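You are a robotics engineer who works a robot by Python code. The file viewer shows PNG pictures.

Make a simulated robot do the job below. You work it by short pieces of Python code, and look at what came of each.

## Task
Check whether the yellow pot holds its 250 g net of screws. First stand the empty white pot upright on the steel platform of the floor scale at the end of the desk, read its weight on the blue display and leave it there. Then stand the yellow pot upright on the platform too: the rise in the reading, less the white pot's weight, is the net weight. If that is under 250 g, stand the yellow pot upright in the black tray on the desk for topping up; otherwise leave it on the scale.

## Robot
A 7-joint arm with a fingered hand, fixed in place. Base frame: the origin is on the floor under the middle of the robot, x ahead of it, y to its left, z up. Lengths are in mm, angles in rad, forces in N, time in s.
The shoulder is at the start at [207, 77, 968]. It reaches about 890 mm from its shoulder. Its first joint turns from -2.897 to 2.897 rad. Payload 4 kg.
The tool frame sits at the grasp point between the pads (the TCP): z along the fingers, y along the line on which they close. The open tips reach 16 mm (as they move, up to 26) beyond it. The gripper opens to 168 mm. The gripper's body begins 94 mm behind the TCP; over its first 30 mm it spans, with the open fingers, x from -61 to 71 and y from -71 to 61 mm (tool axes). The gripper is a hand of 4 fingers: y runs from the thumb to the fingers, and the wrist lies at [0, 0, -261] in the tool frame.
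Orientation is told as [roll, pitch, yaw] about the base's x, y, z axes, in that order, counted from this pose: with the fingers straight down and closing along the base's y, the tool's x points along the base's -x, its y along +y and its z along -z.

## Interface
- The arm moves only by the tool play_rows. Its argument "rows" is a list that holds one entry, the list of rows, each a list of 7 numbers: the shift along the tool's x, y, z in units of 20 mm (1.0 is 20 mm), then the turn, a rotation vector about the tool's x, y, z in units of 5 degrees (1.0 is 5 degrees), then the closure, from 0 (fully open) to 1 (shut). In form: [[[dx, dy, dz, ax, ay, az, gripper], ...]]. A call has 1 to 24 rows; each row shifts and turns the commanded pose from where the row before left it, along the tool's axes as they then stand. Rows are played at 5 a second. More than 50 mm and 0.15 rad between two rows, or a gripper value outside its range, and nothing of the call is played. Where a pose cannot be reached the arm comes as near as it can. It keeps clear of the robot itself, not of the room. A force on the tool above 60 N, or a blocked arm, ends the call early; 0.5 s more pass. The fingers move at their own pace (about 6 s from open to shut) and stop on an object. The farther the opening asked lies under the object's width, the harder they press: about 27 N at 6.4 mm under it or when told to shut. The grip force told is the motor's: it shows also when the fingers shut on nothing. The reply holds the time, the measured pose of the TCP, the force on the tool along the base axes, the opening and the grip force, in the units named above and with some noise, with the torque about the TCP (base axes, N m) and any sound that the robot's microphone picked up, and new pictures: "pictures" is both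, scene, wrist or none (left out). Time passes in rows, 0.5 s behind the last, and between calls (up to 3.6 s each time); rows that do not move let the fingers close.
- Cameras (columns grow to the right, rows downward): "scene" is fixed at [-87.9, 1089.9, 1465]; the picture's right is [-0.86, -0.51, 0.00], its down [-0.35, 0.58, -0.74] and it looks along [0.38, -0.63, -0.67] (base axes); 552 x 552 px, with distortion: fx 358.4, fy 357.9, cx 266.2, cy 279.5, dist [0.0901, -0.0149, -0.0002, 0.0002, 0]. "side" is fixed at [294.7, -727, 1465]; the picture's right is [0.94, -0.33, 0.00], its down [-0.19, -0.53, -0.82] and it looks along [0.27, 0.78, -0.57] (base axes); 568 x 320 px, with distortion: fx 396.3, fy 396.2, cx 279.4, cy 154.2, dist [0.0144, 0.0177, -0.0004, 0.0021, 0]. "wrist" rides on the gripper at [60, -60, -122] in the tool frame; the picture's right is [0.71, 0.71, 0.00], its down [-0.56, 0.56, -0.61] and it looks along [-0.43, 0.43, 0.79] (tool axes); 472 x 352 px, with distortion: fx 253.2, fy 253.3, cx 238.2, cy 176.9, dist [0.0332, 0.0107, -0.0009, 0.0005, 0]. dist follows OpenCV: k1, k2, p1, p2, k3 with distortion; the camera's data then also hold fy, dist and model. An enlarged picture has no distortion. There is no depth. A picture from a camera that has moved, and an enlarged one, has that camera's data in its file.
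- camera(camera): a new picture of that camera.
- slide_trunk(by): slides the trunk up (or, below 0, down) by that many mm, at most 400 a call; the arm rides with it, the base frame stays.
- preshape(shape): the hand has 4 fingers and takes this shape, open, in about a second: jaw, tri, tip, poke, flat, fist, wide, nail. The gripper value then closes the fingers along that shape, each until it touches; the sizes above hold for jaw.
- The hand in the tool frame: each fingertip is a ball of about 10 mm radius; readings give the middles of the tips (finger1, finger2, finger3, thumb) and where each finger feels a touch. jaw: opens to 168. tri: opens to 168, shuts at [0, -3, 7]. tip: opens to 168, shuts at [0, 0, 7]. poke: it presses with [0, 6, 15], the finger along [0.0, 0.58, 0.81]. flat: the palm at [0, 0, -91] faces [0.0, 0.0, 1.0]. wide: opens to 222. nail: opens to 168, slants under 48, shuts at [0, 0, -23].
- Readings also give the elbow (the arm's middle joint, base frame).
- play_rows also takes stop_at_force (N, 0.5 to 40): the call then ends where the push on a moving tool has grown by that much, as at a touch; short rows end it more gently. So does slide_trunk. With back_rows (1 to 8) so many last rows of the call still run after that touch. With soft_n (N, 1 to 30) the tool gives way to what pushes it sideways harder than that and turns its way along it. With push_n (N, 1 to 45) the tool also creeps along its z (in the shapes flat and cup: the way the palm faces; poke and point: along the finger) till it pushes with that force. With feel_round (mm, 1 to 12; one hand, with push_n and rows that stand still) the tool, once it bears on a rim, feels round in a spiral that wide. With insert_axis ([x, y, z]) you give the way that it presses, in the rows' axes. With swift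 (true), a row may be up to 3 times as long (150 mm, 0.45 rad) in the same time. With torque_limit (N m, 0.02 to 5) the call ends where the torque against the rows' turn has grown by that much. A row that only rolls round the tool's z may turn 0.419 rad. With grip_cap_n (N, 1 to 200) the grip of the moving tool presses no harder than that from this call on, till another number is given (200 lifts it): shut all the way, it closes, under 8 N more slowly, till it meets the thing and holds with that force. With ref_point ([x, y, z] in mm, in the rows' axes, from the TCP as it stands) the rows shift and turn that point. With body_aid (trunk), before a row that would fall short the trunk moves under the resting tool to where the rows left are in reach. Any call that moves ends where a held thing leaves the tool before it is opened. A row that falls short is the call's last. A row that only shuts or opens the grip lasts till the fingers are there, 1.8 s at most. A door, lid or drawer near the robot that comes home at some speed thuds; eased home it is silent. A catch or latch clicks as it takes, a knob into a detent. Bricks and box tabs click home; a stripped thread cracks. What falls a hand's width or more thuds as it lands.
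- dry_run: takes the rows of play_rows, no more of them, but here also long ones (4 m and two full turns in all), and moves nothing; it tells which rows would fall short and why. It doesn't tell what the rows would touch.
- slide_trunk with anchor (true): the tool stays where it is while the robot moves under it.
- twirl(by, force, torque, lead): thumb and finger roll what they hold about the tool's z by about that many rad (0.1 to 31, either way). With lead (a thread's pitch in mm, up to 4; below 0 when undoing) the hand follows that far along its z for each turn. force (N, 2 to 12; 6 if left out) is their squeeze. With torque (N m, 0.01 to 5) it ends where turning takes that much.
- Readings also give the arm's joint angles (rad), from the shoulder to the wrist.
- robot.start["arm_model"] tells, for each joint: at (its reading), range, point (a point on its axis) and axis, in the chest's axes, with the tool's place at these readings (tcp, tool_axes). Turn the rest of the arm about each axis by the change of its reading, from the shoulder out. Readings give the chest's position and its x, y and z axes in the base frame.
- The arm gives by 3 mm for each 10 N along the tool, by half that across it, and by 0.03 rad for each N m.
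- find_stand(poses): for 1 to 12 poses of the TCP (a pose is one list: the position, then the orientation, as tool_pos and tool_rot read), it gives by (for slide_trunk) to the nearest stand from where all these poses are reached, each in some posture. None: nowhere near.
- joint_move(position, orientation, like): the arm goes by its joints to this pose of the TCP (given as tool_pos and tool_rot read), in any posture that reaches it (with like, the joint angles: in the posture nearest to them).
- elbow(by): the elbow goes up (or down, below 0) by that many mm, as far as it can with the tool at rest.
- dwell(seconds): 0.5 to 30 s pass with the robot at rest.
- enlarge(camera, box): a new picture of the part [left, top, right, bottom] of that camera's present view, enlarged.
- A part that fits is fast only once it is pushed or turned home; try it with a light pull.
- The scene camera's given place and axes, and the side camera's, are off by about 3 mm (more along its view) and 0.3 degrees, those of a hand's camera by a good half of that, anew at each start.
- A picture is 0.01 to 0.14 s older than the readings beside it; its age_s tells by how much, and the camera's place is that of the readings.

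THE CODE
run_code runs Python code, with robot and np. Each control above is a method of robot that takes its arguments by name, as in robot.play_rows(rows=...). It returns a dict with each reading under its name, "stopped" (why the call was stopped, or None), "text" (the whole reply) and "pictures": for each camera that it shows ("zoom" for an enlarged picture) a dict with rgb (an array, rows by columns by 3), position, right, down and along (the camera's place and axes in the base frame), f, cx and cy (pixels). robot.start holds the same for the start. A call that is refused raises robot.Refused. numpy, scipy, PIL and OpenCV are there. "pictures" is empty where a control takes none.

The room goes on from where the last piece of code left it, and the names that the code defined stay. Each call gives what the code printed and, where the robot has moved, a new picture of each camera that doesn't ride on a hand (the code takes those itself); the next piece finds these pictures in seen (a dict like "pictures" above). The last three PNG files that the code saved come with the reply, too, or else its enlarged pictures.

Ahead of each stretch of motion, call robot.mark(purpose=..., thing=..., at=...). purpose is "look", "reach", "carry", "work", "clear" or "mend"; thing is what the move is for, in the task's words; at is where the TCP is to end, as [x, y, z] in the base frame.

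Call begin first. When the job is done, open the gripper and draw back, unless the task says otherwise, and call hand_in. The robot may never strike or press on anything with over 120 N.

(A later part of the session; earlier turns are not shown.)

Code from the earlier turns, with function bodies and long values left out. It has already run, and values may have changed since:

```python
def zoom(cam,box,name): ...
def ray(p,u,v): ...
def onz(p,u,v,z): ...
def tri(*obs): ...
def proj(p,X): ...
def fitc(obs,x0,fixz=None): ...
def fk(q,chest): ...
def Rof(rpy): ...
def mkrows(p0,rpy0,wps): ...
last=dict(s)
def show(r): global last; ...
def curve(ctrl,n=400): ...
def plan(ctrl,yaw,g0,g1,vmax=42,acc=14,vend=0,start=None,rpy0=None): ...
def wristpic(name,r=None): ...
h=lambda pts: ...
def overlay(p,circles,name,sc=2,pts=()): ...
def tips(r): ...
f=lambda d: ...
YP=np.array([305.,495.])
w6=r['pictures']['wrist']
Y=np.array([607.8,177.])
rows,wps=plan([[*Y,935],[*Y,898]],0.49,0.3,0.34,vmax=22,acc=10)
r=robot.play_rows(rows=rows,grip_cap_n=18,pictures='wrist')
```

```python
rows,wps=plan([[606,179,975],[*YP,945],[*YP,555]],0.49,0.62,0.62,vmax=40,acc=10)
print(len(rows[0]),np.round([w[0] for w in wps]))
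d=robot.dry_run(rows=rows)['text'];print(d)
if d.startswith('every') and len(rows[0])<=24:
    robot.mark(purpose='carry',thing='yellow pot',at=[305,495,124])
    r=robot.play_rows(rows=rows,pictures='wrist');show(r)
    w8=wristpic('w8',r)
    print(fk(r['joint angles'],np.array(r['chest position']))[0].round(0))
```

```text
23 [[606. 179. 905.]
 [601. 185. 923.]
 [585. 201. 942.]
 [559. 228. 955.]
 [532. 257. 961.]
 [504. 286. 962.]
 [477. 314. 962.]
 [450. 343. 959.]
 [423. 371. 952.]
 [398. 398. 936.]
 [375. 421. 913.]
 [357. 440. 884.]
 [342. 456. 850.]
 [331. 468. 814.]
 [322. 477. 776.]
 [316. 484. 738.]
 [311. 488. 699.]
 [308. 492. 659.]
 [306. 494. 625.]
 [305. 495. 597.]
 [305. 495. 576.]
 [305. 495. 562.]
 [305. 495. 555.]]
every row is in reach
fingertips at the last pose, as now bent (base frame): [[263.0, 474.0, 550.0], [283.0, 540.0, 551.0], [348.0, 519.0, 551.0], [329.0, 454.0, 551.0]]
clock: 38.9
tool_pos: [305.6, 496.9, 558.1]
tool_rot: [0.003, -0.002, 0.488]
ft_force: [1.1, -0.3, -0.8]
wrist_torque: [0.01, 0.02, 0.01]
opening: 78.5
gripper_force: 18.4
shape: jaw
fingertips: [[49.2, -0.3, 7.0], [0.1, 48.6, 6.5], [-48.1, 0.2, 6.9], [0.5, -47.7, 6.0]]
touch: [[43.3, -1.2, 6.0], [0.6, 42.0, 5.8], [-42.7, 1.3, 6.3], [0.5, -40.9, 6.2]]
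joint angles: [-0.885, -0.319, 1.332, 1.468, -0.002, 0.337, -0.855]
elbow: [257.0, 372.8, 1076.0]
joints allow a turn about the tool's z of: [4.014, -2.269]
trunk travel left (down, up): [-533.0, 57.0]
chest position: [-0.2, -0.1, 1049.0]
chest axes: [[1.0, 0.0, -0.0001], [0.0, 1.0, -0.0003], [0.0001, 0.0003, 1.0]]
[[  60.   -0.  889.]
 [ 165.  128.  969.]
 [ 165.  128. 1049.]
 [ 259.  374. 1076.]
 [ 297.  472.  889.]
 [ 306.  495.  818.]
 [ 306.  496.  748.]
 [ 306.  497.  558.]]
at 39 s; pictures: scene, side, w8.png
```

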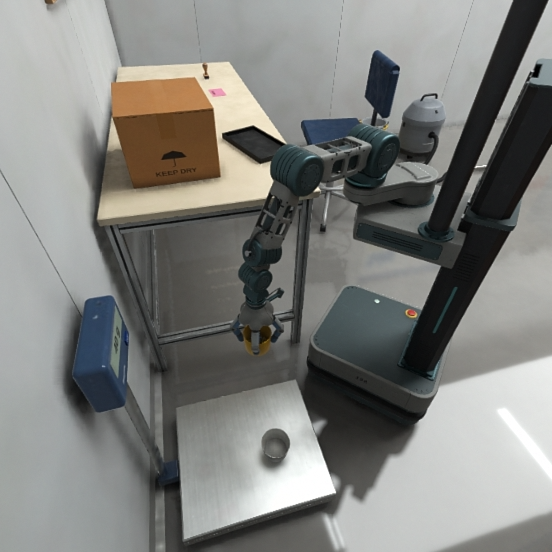

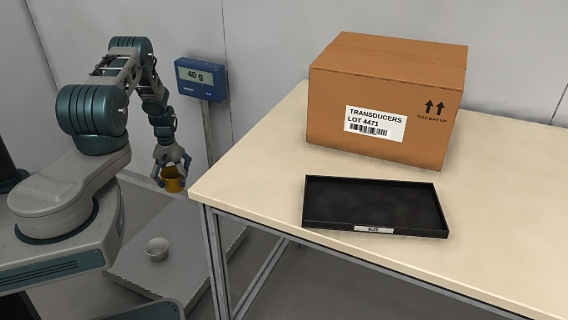

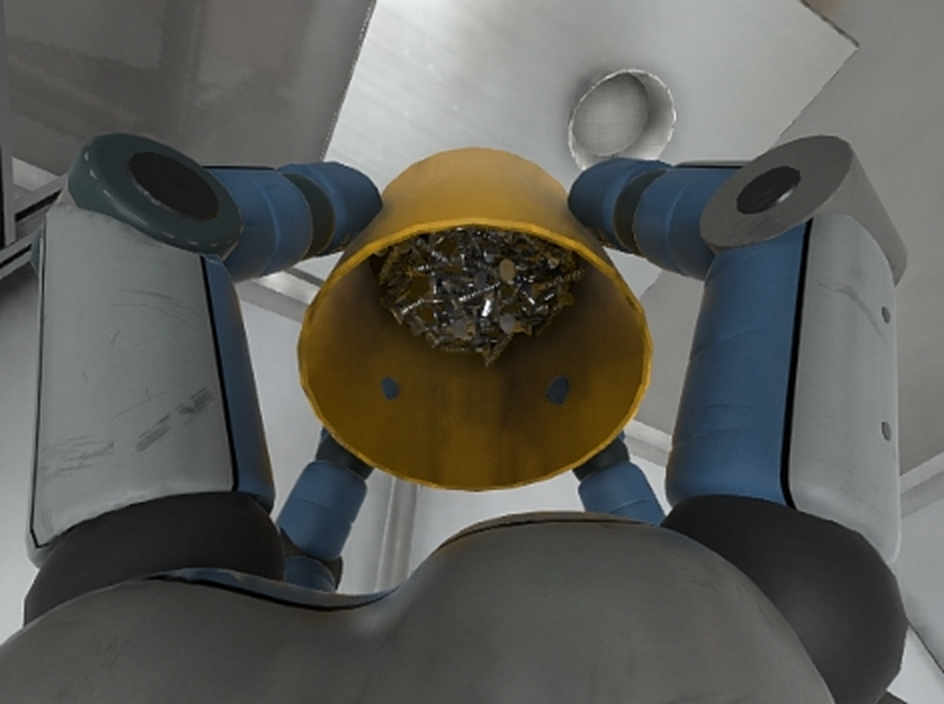

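```python
robot.mark(purpose='carry',thing='yellow pot',at=[305,496,124])
r=robot.slide_trunk(by=-400);show(r)
if r['stopped'] is None:
    n=int((r['tool_pos'][2]-131)//5)
    rows=[[[0,0,0.25,0,0,0,0.62]]*n+[[0,0,0.1,0,0,0,0.62]]*12]
    r=robot.play_rows(rows=rows,stop_at_force=3.5);show(r)
w9=wristpic('w9')
d1=zoom('side',[165,50,245,110],'d1')
b1=zoom('scene',[190,350,340,500],'b1')
```

```text
clock: 44.4
tool_pos: [306.4, 497.6, 157.3]
tool_rot: [0.003, -0.002, 0.488]
ft_force: [-0.1, -0.5, -0.8]
wrist_torque: [0.0, 0.0, 0.01]
opening: 79.0
gripper_force: 17.5
shape: jaw
fingertips: [[49.2, -0.3, 7.0], [0.7, 48.8, 6.2], [-48.1, 0.2, 6.9], [0.5, -47.7, 6.0]]
touch: [[42.7, -0.1, 5.6], [0.3, 42.2, 5.9], [-42.5, 0.6, 5.3], [0.3, -41.2, 6.0]]
joint angles: [-0.909, -0.284, 1.332, 1.473, -0.002, 0.332, -0.864]
elbow: [257.2, 375.7, 678.8]
trunk travel left (down, up): [-133.0, 457.0]
chest position: [0.6, -0.6, 650.3]
chest axes: [[1.0, 0.0, -0.0001], [0.0, 1.0, -0.0003], [0.0001, 0.0003, 1.0]]
clock: 47.0
tool_pos: [306.4, 497.7, 125.5]
tool_rot: [0.003, 0.0, 0.488]
ft_force: [-0.2, -0.1, -0.1]
wrist_torque: [-0.05, 0.03, -0.01]
opening: 79.1
gripper_force: 18.4
shape: jaw
fingertips: [[49.2, -0.3, 7.0], [0.7, 48.8, 6.2], [-48.1, 0.2, 6.9], [0.5, -47.7, 6.0]]
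touch: [[43.3, -1.0, 6.5], [0.4, 41.9, 5.6], [-42.3, 1.8, 6.0], [-1.1, -40.9, 6.3]]
joint angles: [-0.92, -0.271, 1.454, 1.354, -0.002, 0.33, -0.869]
elbow: [261.3, 380.0, 646.0]
joints allow a turn about the tool's z of: [4.014, -2.269]
trunk travel left (down, up): [-134.0, 456.0]
chest position: [0.6, -0.6, 650.3]
chest axes: [[1.0, 0.0, 0.0], [0.0, 1.0, -0.0002], [0.0, 0.0002, 1.0]]
stopped in row 11: the force on the tool changed by as much as was asked; the commanded pose now lies on the row's line, as far along as the tool got
d1 (319, 568, 3) {'position': array([ 294.7, -727. , 1465. ]), 'right': array([ 0.9436, -0.3312,  0.    ]), 'down': array([-0.1875, -0.5342, -0.8243]), 'along': array([ 0.273 ,  0.7778, -0.5662]), 'f': 2109.2, 'cx': 680.0, 'cy': 554.0, 'age_s': 0.099}
b1 (552, 552, 3) {'position': array([ -87.9, 1089.9, 1465. ]), 'right': array([-0.8578, -0.514 ,  0.    ]), 'down': array([-0.3469,  0.5788, -0.738 ]), 'along': array([ 0.3794, -0.633 , -0.6748]), 'f': 1328.3, 'cx': 280.3, 'cy': -251.3, 'age_s': 0.051}
at 47 s; pictures: scene, side, w9.png, d1.png, b1.png
```

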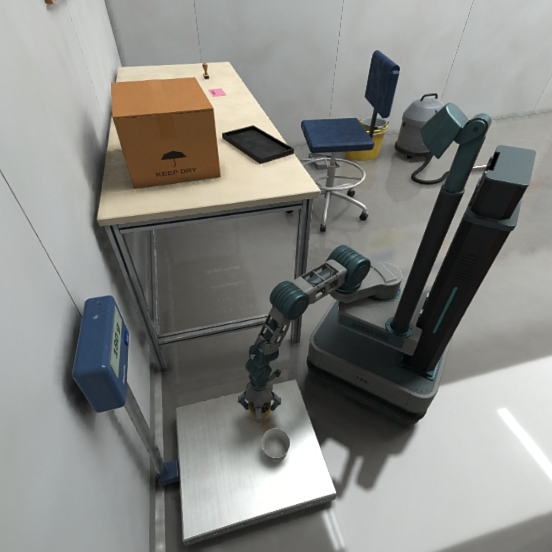

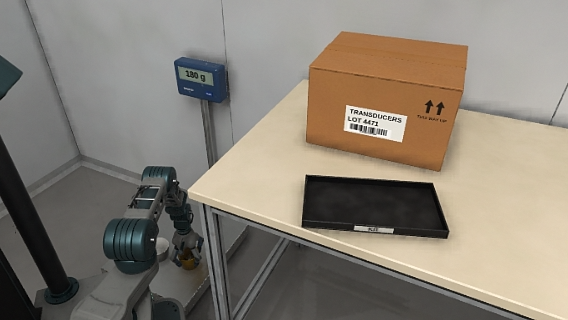

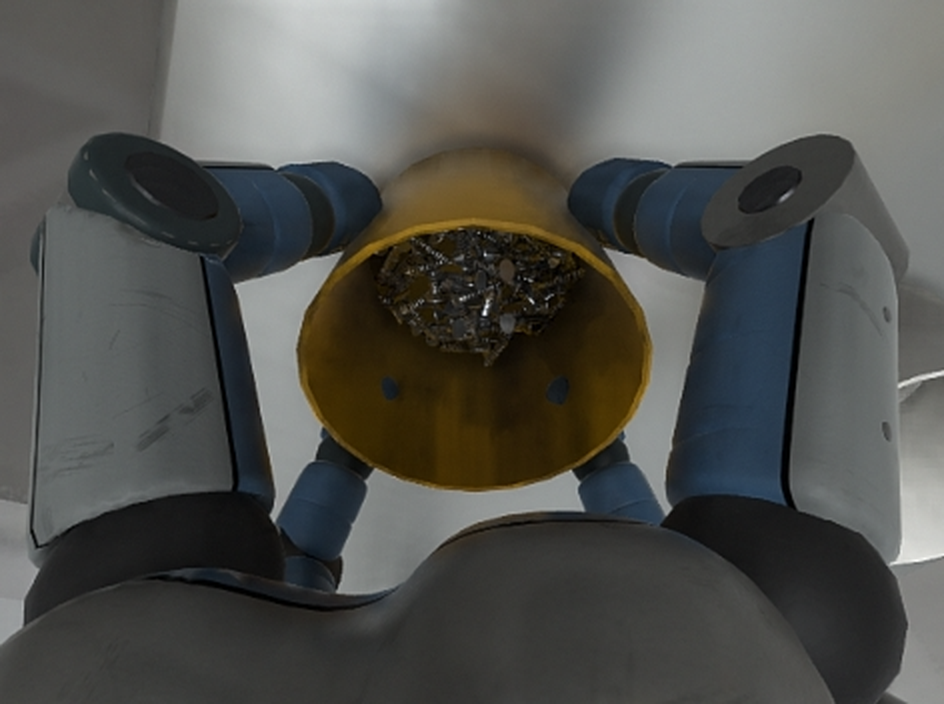

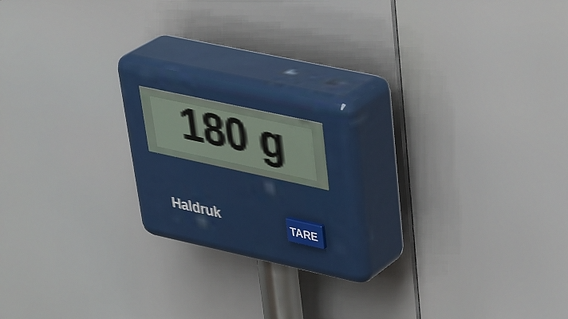

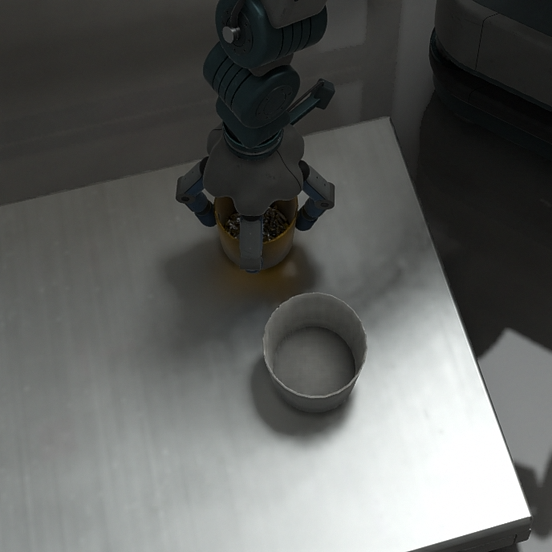

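```python
robot.mark(purpose='clear',thing='yellow pot',at=[306,498,125])
r=robot.play_rows(rows=[[[0,0,0,0,0,0,0.27]]]);show(r)
d0=zoom('side',[165,50,245,110],'d0')
r=robot.dwell(seconds=2.5);show(r)
w9=wristpic('w9')
d1=zoom('side',[165,50,245,110],'d1')
```

```text
clock: 48.2
tool_pos: [305.7, 497.4, 126.1]
tool_rot: [0.005, -0.002, 0.488]
ft_force: [-0.1, -1.0, -0.2]
mean force: [0.19, 0.17, 0.05]
wrist_torque: [0.0, -0.02, -0.02]
opening: 121.8
gripper_force: 0.1
shape: jaw
fingertips: [[70.2, -0.1, 6.6], [0.7, 71.1, 6.5], [-69.9, 0.0, 7.4], [0.5, -70.8, 6.0]]
joint angles: [-0.918, -0.272, 1.45, 1.361, -0.002, 0.325, -0.869]
elbow: [260.1, 379.8, 644.9]
joints allow a turn about the tool's z of: [4.014, -2.269]
trunk travel left (down, up): [-134.0, 456.0]
chest position: [0.6, -0.6, 650.3]
chest axes: [[1.0, 0.0, 0.0], [0.0, 1.0, -0.0003], [0.0, 0.0003, 1.0]]
d0 (319, 568, 3) {'position': array([ 294.7, -727. , 1465. ]), 'right': array([ 0.9436, -0.3312,  0.    ]), 'down': array([-0.1875, -0.5342, -0.8243]), 'along': array([ 0.273 ,  0.7778, -0.5662]), 'f': 2109.2, 'cx': 680.0, 'cy': 554.0, 'age_s': 0.096}
clock: 50.7
tool_pos: [305.7, 497.5, 126.1]
tool_rot: [0.005, -0.002, 0.488]
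ft_force: [0.5, -0.3, 0.8]
mean force: [-0.06, 0.04, 0.08]
wrist_torque: [-0.01, 0.01, 0.01]
opening: 121.9
gripper_force: 0.0
shape: jaw
fingertips: [[71.3, -0.5, 7.2], [0.7, 71.1, 6.5], [-69.9, 0.0, 7.4], [0.5, -70.8, 6.0]]
joint angles: [-0.918, -0.272, 1.45, 1.361, -0.002, 0.325, -0.869]
elbow: [260.1, 379.8, 644.9]
trunk travel left (down, up): [-134.0, 456.0]
chest position: [0.6, -0.6, 650.3]
chest axes: [[1.0, 0.0, 0.0], [0.0, 1.0, -0.0003], [0.0, 0.0003, 1.0]]
d1 (319, 568, 3) {'position': array([ 294.7, -727. , 1465. ]), 'right': array([ 0.9436, -0.3312,  0.    ]), 'down': array([-0.1875, -0.5342, -0.8243]), 'along': array([ 0.273 ,  0.7778, -0.5662]), 'f': 2109.2, 'cx': 680.0, 'cy': 554.0, 'age_s': 0.056}
at 51 s; pictures: scene, side, d0.png, w9.png, d1.png
```

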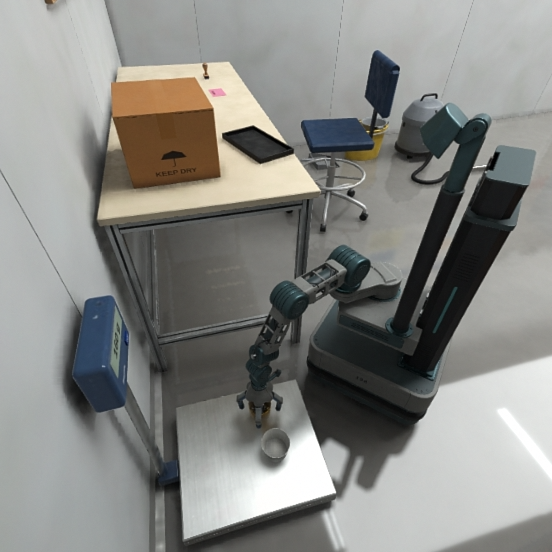

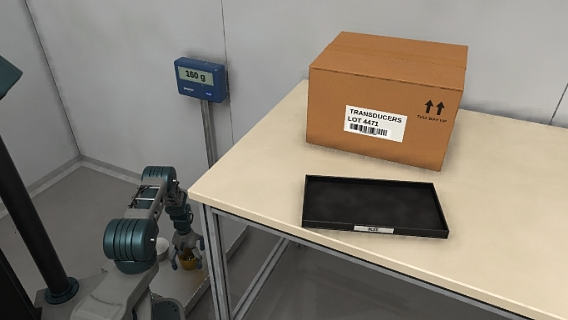

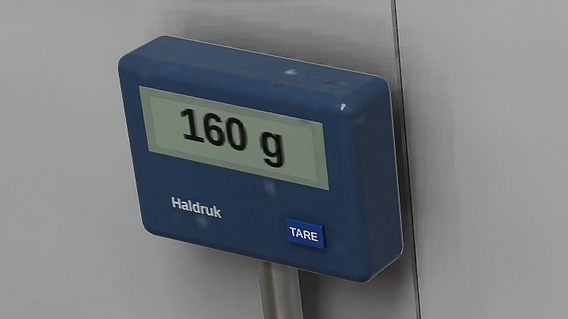

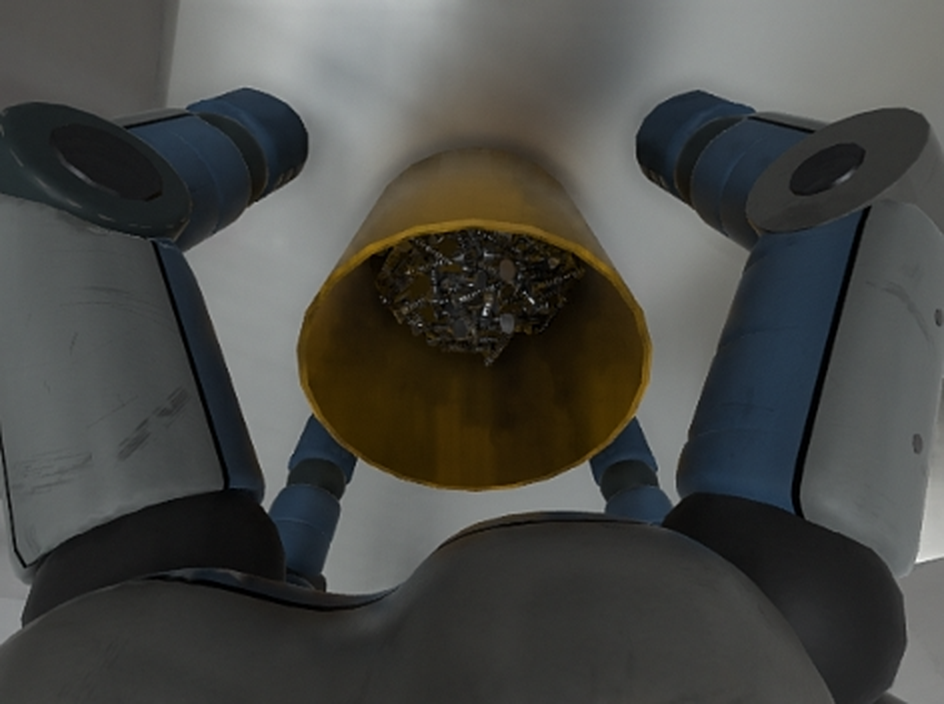

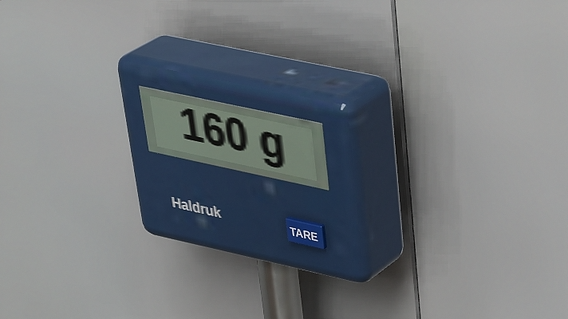

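```python
robot.mark(purpose='reach',thing='yellow pot',at=[306,497,126])
r=robot.play_rows(rows=[[[0,0,0,0,0,0,0.62]]*3],grip_cap_n=18);show(r)
if r['gripper_force']>12 and 74<r['opening']<84:
    robot.mark(purpose='carry',thing='yellow pot',at=[682,-147,899])
    r=robot.slide_trunk(by=400);show(r)
w9=wristpic('w9')
TP=np.array([682.,-147.])
rows,wps=plan([[310,470,985],[470,50,985],[*TP,985],[*TP,925]],0.0,0.62,0.62,vmax=48,acc=16)
print(len(rows[0]),np.round([w[0] for w in wps]))
```

```text
clock: 52.3
tool_pos: [305.7, 497.5, 125.6]
tool_rot: [0.003, -0.002, 0.488]
ft_force: [-1.1, -0.7, -0.7]
mean force: [0.06, 0.19, 0.06]
wrist_torque: [0.01, 0.01, -0.01]
opening: 78.3
gripper_force: 17.9
shape: jaw
fingertips: [[49.5, -0.6, 7.7], [-0.7, 49.4, 5.8], [-48.2, 0.3, 5.8], [-0.1, -47.7, 5.5]]
touch: [[43.5, -0.9, 6.0], [0.1, 43.4, 6.0], [-42.3, 0.9, 6.0], [-0.3, -41.3, 4.5]]
joint angles: [-0.918, -0.272, 1.452, 1.36, -0.002, 0.325, -0.869]
elbow: [260.1, 379.8, 644.9]
joints allow a turn about the tool's z of: [4.014, -2.269]
trunk travel left (down, up): [-134.0, 456.0]
chest position: [0.6, -0.6, 650.3]
chest axes: [[1.0, 0.0, -0.0001], [0.0, 1.0, -0.0003], [0.0001, 0.0003, 1.0]]
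clock: 57.7
tool_pos: [305.9, 496.7, 524.4]
tool_rot: [0.003, -0.002, 0.488]
ft_force: [0.3, -0.7, -1.9]
wrist_torque: [-0.02, 0.04, -0.01]
opening: 78.3
gripper_force: 18.1
shape: jaw
fingertips: [[49.5, -0.6, 7.7], [-0.7, 49.4, 5.8], [-48.2, 0.3, 5.8], [-0.1, -47.7, 5.5]]
touch: [[42.7, -1.3, 5.8], [-0.2, 43.6, 6.0], [-42.2, 1.8, 5.0], [0.1, -40.3, 4.9]]
joint angles: [-0.935, -0.248, 1.457, 1.358, -0.002, 0.321, -0.876]
elbow: [257.7, 380.3, 1044.5]
trunk travel left (down, up): [-534.0, 56.0]
chest position: [-0.6, 2.0, 1051.1]
chest axes: [[1.0, 0.0, -0.0001], [0.0, 1.0, -0.0004], [0.0001, 0.0004, 1.0]]
26 [[ 306.  496.  540.]
 [ 307.  493.  572.]
 [ 308.  489.  619.]
 [ 309.  482.  667.]
 [ 312.  474.  714.]
 [ 315.  464.  760.]
 [ 320.  451.  806.]
 [ 326.  434.  850.]
 [ 333.  412.  891.]
 [ 343.  384.  929.]
 [ 356.  350.  959.]
 [ 371.  309.  978.]
 [ 388.  265.  985.]
 [ 406.  221.  985.]
 [ 425.  177.  985.]
 [ 445.  134.  985.]
 [ 468.   92.  985.]
 [ 493.   51.  985.]
 [ 521.   13.  985.]
 [ 551.  -24.  985.]
 [ 585.  -57.  985.]
 [ 620.  -90.  982.]
 [ 652. -119.  972.]
 [ 673. -139.  955.]
 [ 681. -146.  936.]
 [ 682. -147.  925.]]
at 58 s; pictures: scene, side, w9.png
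```

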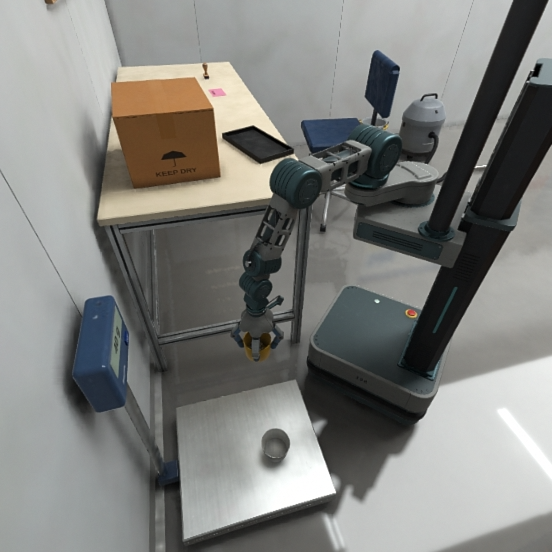

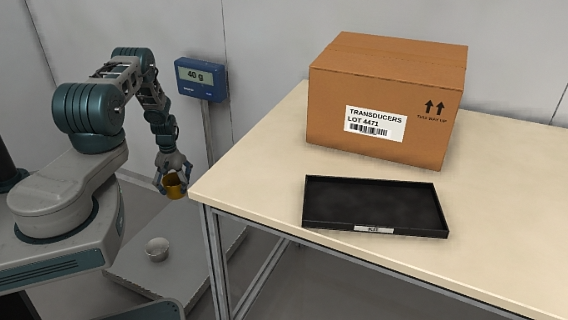

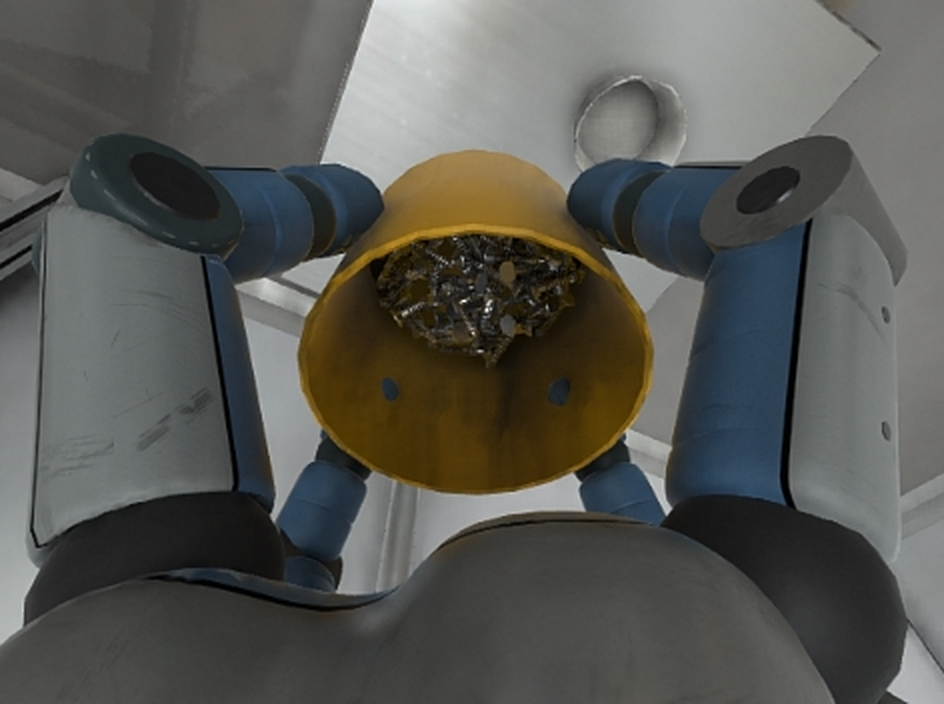

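```python
TP=np.array([672.,-143.])
rows,wps=plan([[312,450,965],[480,50,970],[*TP,968],[*TP,940]],0.0,0.62,0.62,vmax=49,acc=17)
P=np.array([w[0] for w in wps])
print(len(rows[0]));print(np.c_[P,np.linalg.norm(P[:,:2]-[677,139],axis=1),(P[:,1]-P[:,0]+284)*.707].round(0))
d=robot.dry_run(rows=rows)['text'] if len(rows[0])<=24 else '';print(d)
if d.startswith('every'):
    robot.mark(purpose='carry',thing='yellow pot',at=[672,-143,899])
    r=robot.play_rows(rows=rows,pictures='wrist');show(r)
    w8=wristpic('w8',r)
    a1=zoom('scene',[205,80,305,180],'a1');a2=zoom('side',[270,120,470,250],'a2')
    overlay(a2,[(r['tool_pos'][0],r['tool_pos'][1]-4,861,39)],'a2')
```

```text
25
[[ 306.  495.  541.  514.  334.]
 [ 307.  491.  573.  511.  331.]
 [ 308.  484.  619.  505.  325.]
 [ 310.  476.  666.  498.  318.]
 [ 313.  465.  712.  489.  308.]
 [ 317.  453.  757.  477.  296.]
 [ 322.  437.  801.  463.  282.]
 [ 329.  418.  843.  446.  264.]
 [ 338.  395.  883.  425.  241.]
 [ 349.  365.  918.  399.  212.]
 [ 363.  330.  945.  368.  178.]
 [ 380.  290.  962.  333.  137.]
 [ 397.  247.  968.  300.   94.]
 [ 416.  203.  968.  269.   50.]
 [ 437.  161.  968.  241.    6.]
 [ 458.  119.  969.  220.  -39.]
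 [ 481.   78.  969.  205.  -84.]
 [ 507.   39.  969.  198. -130.]
 [ 535.    1.  969.  199. -177.]
 [ 565.  -35.  969.  207. -223.]
 [ 598.  -69.  968.  222. -270.]
 [ 630. -101.  965.  244. -316.]
 [ 654. -125.  959.  265. -350.]
 [ 668. -139.  950.  279. -370.]
 [ 672. -143.  940.  282. -375.]]
at 58 s; pictures: none, as the robot has not moved
```

```python
rows,wps=plan([[312,445,962],[485,55,968],[*TP,966],[*TP,943]],0.0,0.62,0.62,vmax=49.3,acc=19)
P=np.array([w[0] for w in wps])
print(len(rows[0]),np.abs(np.linalg.norm(np.array(rows[0])[:,:3],axis=1)*20).round(1))
d=robot.dry_run(rows=rows)['text'] if len(rows[0])<=24 else '';print(d)
if d.startswith('every'):
    robot.mark(purpose='carry',thing='yellow pot',at=[672,-143,899])
    r=robot.play_rows(rows=rows,pictures='wrist');show(r)
    w8=wristpic('w8',r)
    a1=zoom('scene',[205,80,305,180],'a1');a2=zoom('side',[270,120,470,250],'a2')
    overlay(a2,[(r['tool_pos'][0],r['tool_pos'][1]-4,861,39)],'a2')
```

```text
24 [18.6 37.1 48.2 48.2 48.2 48.1 48.1 48.1 48.1 48.1 48.  48.  48.1 48.2
 48.2 48.2 48.2 48.2 48.1 48.1 48.2 39.  25.9 12.4]
every row is in reach
fingertips at the last pose, as now bent (base frame): [[624.0, -143.0, 936.0], [673.0, -94.0, 937.0], [721.0, -143.0, 937.0], [673.0, -190.0, 937.0]]
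clock: 63.0
tool_pos: [673.8, -142.2, 942.8]
tool_rot: [0.006, 0.001, 0.001]
ft_force: [0.4, -0.7, -1.5]
wrist_torque: [0.0, 0.0, -0.03]
opening: 78.4
gripper_force: 17.7
shape: jaw
fingertips: [[49.0, -0.2, 6.1], [-0.7, 49.4, 5.8], [-48.2, 0.3, 5.8], [-0.1, -47.7, 5.5]]
touch: [[43.1, -0.5, 6.3], [-0.3, 43.3, 6.3], [-41.5, 1.3, 6.2], [0.6, -40.9, 5.1]]
joint angles: [0.269, -0.049, 0.607, 1.236, -0.023, 1.3, -1.77]
elbow: [393.5, -84.1, 1248.5]
joints allow a turn about the tool's z of: [4.887, -1.222]
trunk travel left (down, up): [-534.0, 56.0]
chest position: [-0.6, 1.6, 1051.0]
chest axes: [[1.0, 0.0, -0.0001], [0.0, 1.0, 0.0], [0.0001, 0.0, 1.0]]
a1 (552, 552, 3) {'position': array([ -87.9, 1089.9, 1465. ]), 'right': array([-0.8578, -0.514 ,  0.    ]), 'down': array([-0.3469,  0.5788, -0.738 ]), 'along': array([ 0.3794, -0.633 , -0.6748]), 'f': 1995.7, 'cx': 337.5, 'cy': 1093.1, 'age_s': 0.074}
a2 (319, 568, 3) {'position': array([ 294.7, -727. , 1465. ]), 'right': array([ 0.9436, -0.3312,  0.    ]), 'down': array([-0.1875, -0.5342, -0.8243]), 'along': array([ 0.273 ,  0.7778, -0.5662]), 'f': 972.9, 'cx': 63.2, 'cy': 83.8, 'age_s': 0.055}
at 63 s; pictures: scene, side, w8.png, a1.png, a2.png
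```

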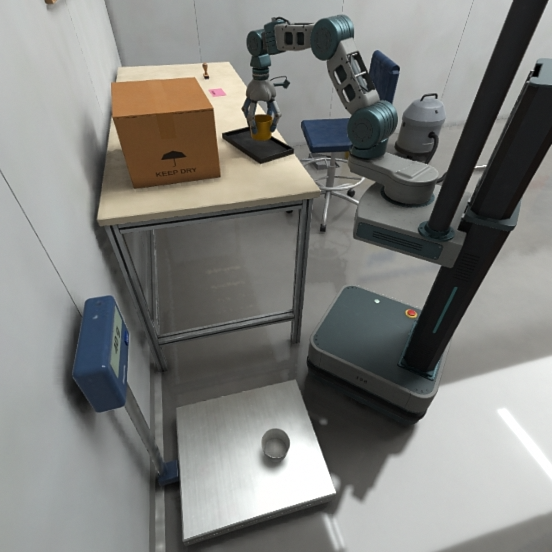

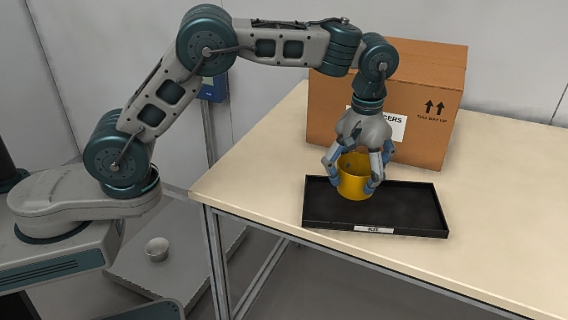

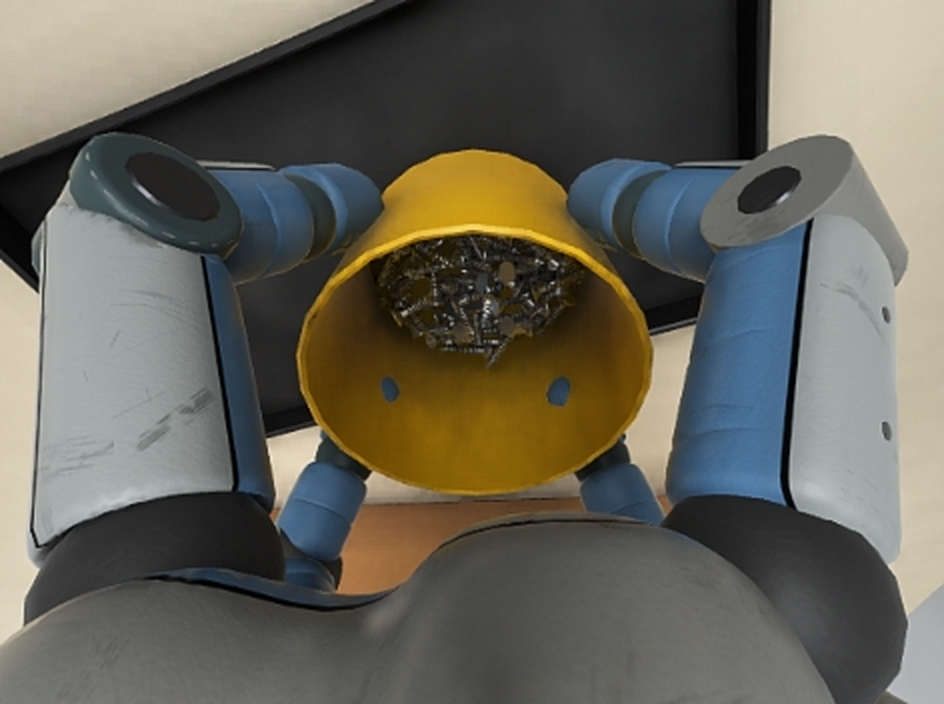

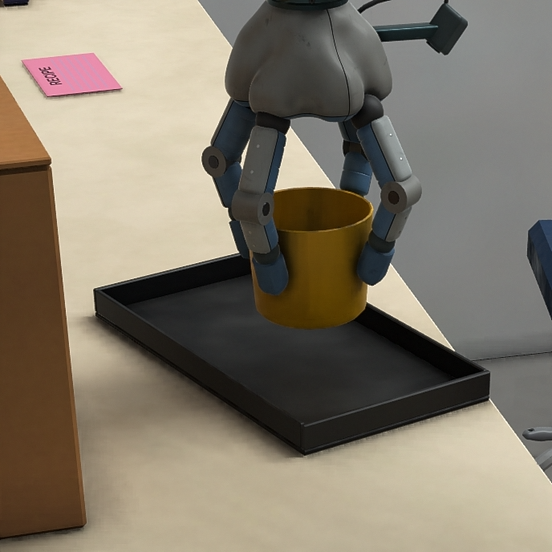

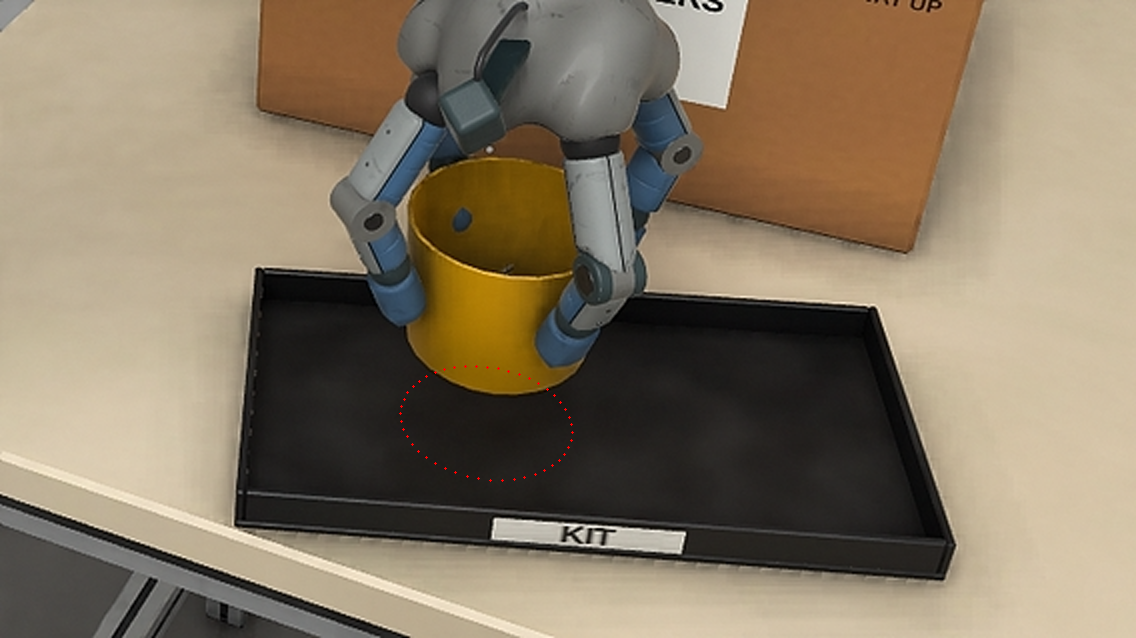

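```python
robot.mark(purpose='carry',thing='yellow pot',at=[673,-142,899])
rows=[[[0,0,0.25,0,0,0,0.62]]*7+[[0,0,0.1,0,0,0,0.62]]*10]
r=robot.play_rows(rows=rows,stop_at_force=3,pictures='wrist');show(r)
w8=wristpic('w8',r)
a1=zoom('scene',[205,80,305,180],'a1');a2=zoom('side',[270,120,470,250],'a2')
```

```text
clock: 66.4
tool_pos: [674.5, -142.6, 898.1]
tool_rot: [0.005, -0.003, 0.001]
ft_force: [-0.2, -0.4, -0.1]
wrist_torque: [0.07, -0.02, 0.01]
opening: 78.7
gripper_force: 18.0
shape: jaw
fingertips: [[49.0, -0.2, 6.1], [-0.7, 49.4, 5.8], [-48.2, 0.3, 5.8], [-0.1, -47.7, 5.5]]
touch: [[43.4, -0.9, 5.6], [0.6, 43.0, 6.5], [-42.4, 1.2, 5.8], [0.6, -41.1, 5.4]]
joint angles: [0.274, -0.056, 0.649, 1.323, -0.016, 1.168, -1.775]
elbow: [403.1, -84.3, 1239.5]
joints allow a turn about the tool's z of: [4.887, -1.222]
trunk travel left (down, up): [-535.0, 55.0]
chest position: [-0.6, 1.6, 1051.0]
chest axes: [[1.0, 0.0, -0.0001], [0.0, 1.0, 0.0], [0.0001, 0.0, 1.0]]
stopped in row 14: the force on the tool changed by as much as was asked; the commanded pose now lies on the row's line, as far along as the tool got
a1 (552, 552, 3) {'position': array([ -87.9, 1089.9, 1465. ]), 'right': array([-0.8578, -0.514 ,  0.    ]), 'down': array([-0.3469,  0.5788, -0.738 ]), 'along': array([ 0.3794, -0.633 , -0.6748]), 'f': 1995.7, 'cx': 337.5, 'cy': 1093.1, 'age_s': 0.096}
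a2 (319, 568, 3) {'position': array([ 294.7, -727. , 1465. ]), 'right': array([ 0.9436, -0.3312,  0.    ]), 'down': array([-0.1875, -0.5342, -0.8243]), 'along': array([ 0.273 ,  0.7778, -0.5662]), 'f': 972.9, 'cx': 63.2, 'cy': 83.8, 'age_s': 0.077}
at 66 s; pictures: scene, side, w8.png, a1.png, a2.png
```

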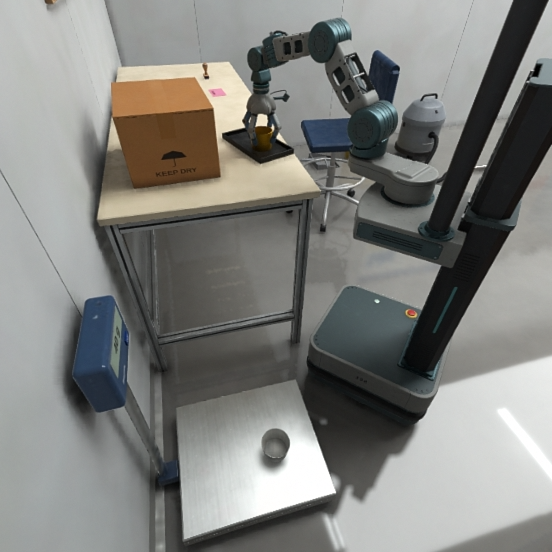

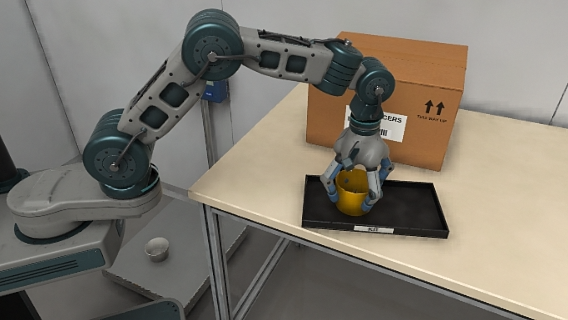

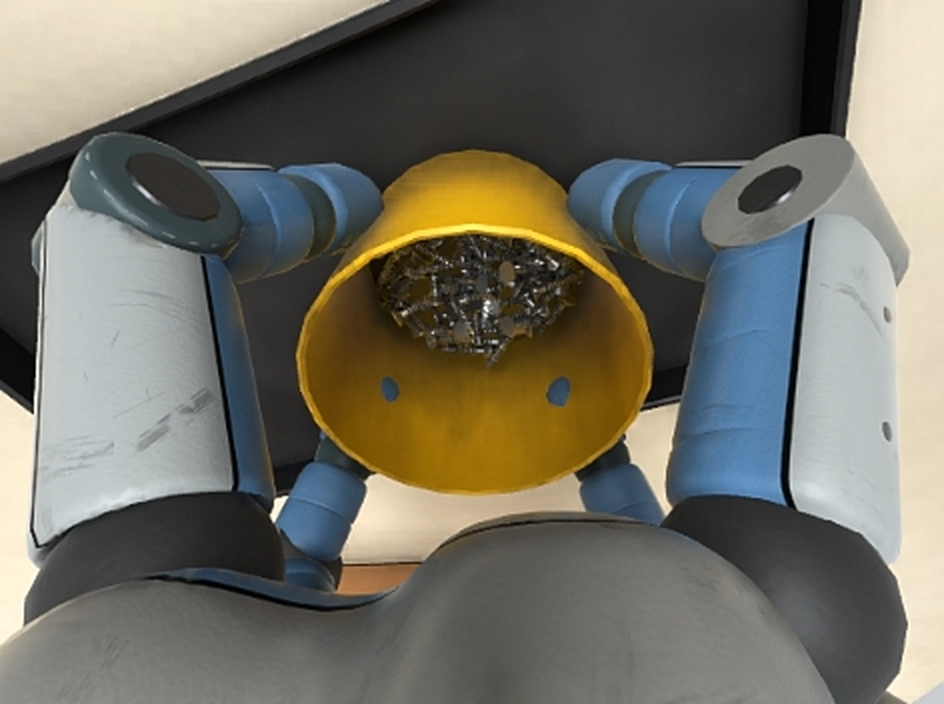

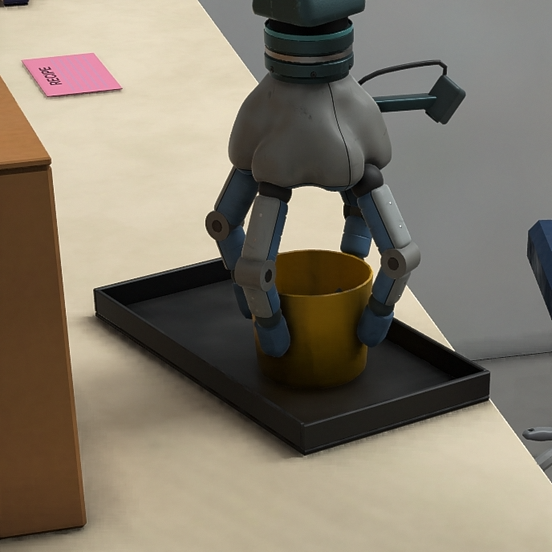

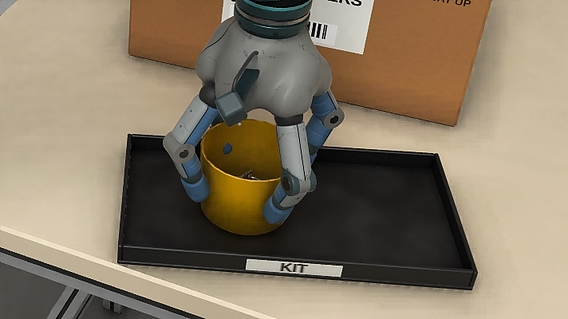

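```python
p=last['tool_pos']
rows,wps=plan([[p[0],p[1],1020],[620,-135,1070]],0.0,0.3,0.0,vmax=36,acc=10)
rows=[[[0,0,0,0,0,0,0.3]]+rows[0]]
robot.mark(purpose='clear',thing='yellow pot',at=[620,-135,1070])
r=robot.play_rows(rows=rows,pictures='wrist');show(r)
w8=wristpic('w8',r)
a2=zoom('side',[270,120,470,250],'a2');b1=zoom('scene',[60,270,345,552],'b1')
```

```text
clock: 69.6
tool_pos: [618.1, -134.6, 1071.1]
tool_rot: [-0.001, 0.002, 0.0]
ft_force: [0.2, 0.2, -0.5]
wrist_torque: [0.0, 0.02, 0.01]
opening: 167.9
gripper_force: 0.0
shape: jaw
fingertips: [[93.3, -0.9, 7.4], [1.2, 93.8, 7.4], [-93.6, 0.2, 6.8], [0.1, -93.3, 5.5]]
joint angles: [0.281, -0.059, 0.351, 1.182, -0.012, 1.611, -1.778]
elbow: [341.4, -72.8, 1284.6]
joints allow a turn about the tool's z of: [5.061, -1.222]
trunk travel left (down, up): [-535.0, 55.0]
chest position: [-0.7, 1.6, 1051.0]
chest axes: [[1.0, 0.0, 0.0], [0.0, 1.0, 0.0], [0.0, 0.0, 1.0]]
a2 (319, 568, 3) {'position': array([ 294.7, -727. , 1465. ]), 'right': array([ 0.9436, -0.3312,  0.    ]), 'down': array([-0.1875, -0.5342, -0.8243]), 'along': array([ 0.273 ,  0.7778, -0.5662]), 'f': 972.9, 'cx': 63.2, 'cy': 83.8, 'age_s': 0.069}
b1 (552, 552, 3) {'position': array([ -87.9, 1089.9, 1465. ]), 'right': array([-0.8578, -0.514 ,  0.    ]), 'down': array([-0.3469,  0.5788, -0.738 ]), 'along': array([ 0.3794, -0.633 , -0.6748]), 'f': 708.2, 'cx': 396.9, 'cy': 27.3, 'age_s': 0.088}
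at 70 s; pictures: scene, side, w8.png, a2.png, b1.png
```

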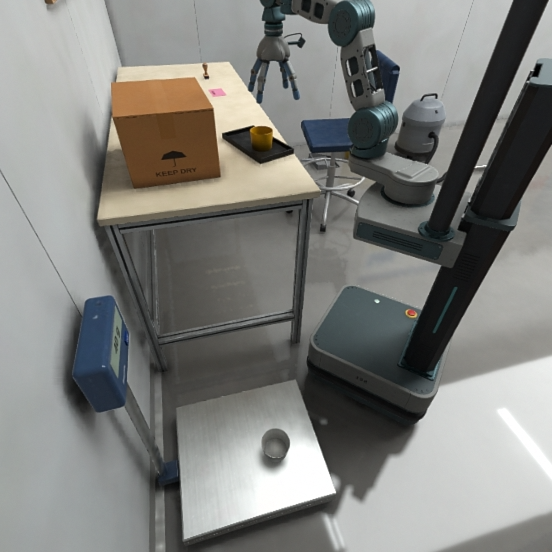

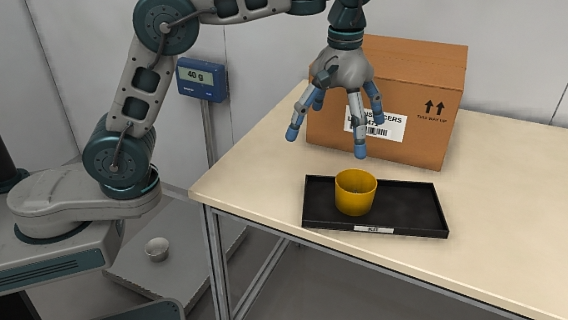

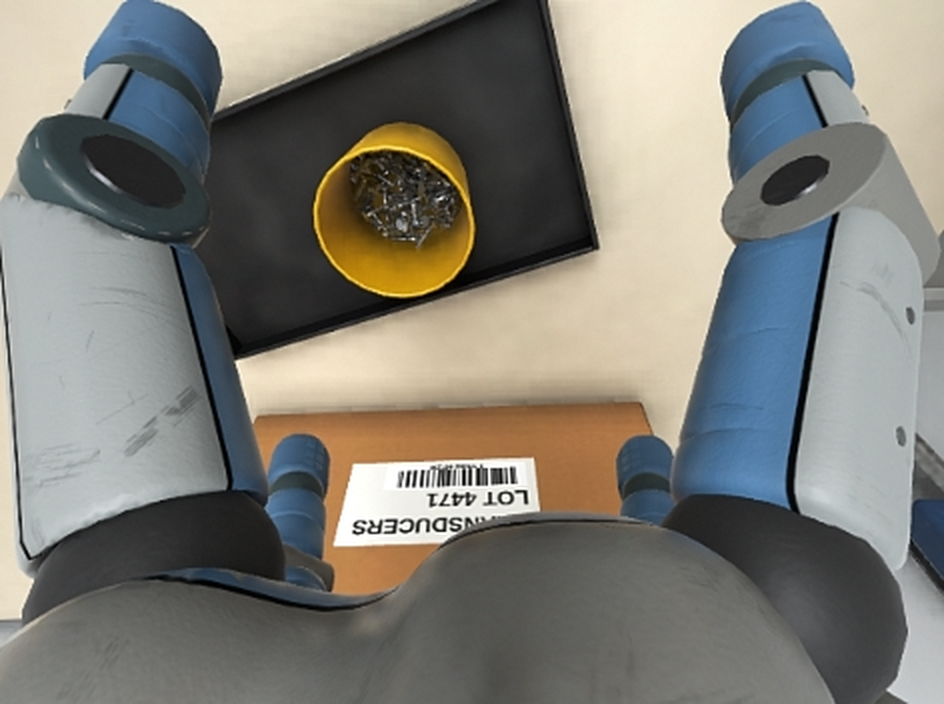

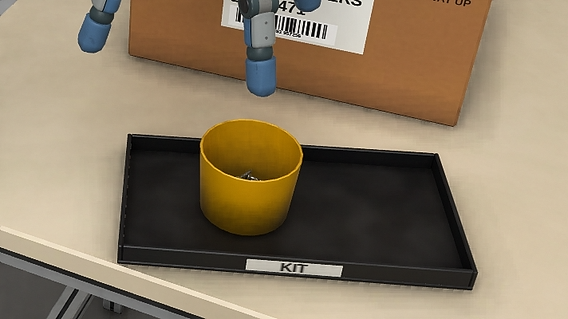

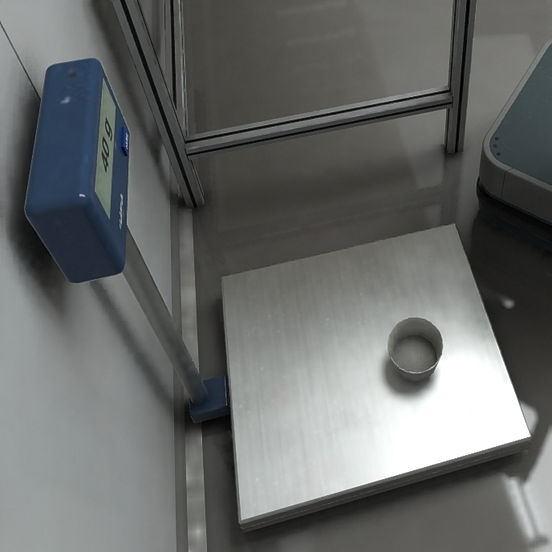

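Request:
hand_in()

```text
Handed in.
```

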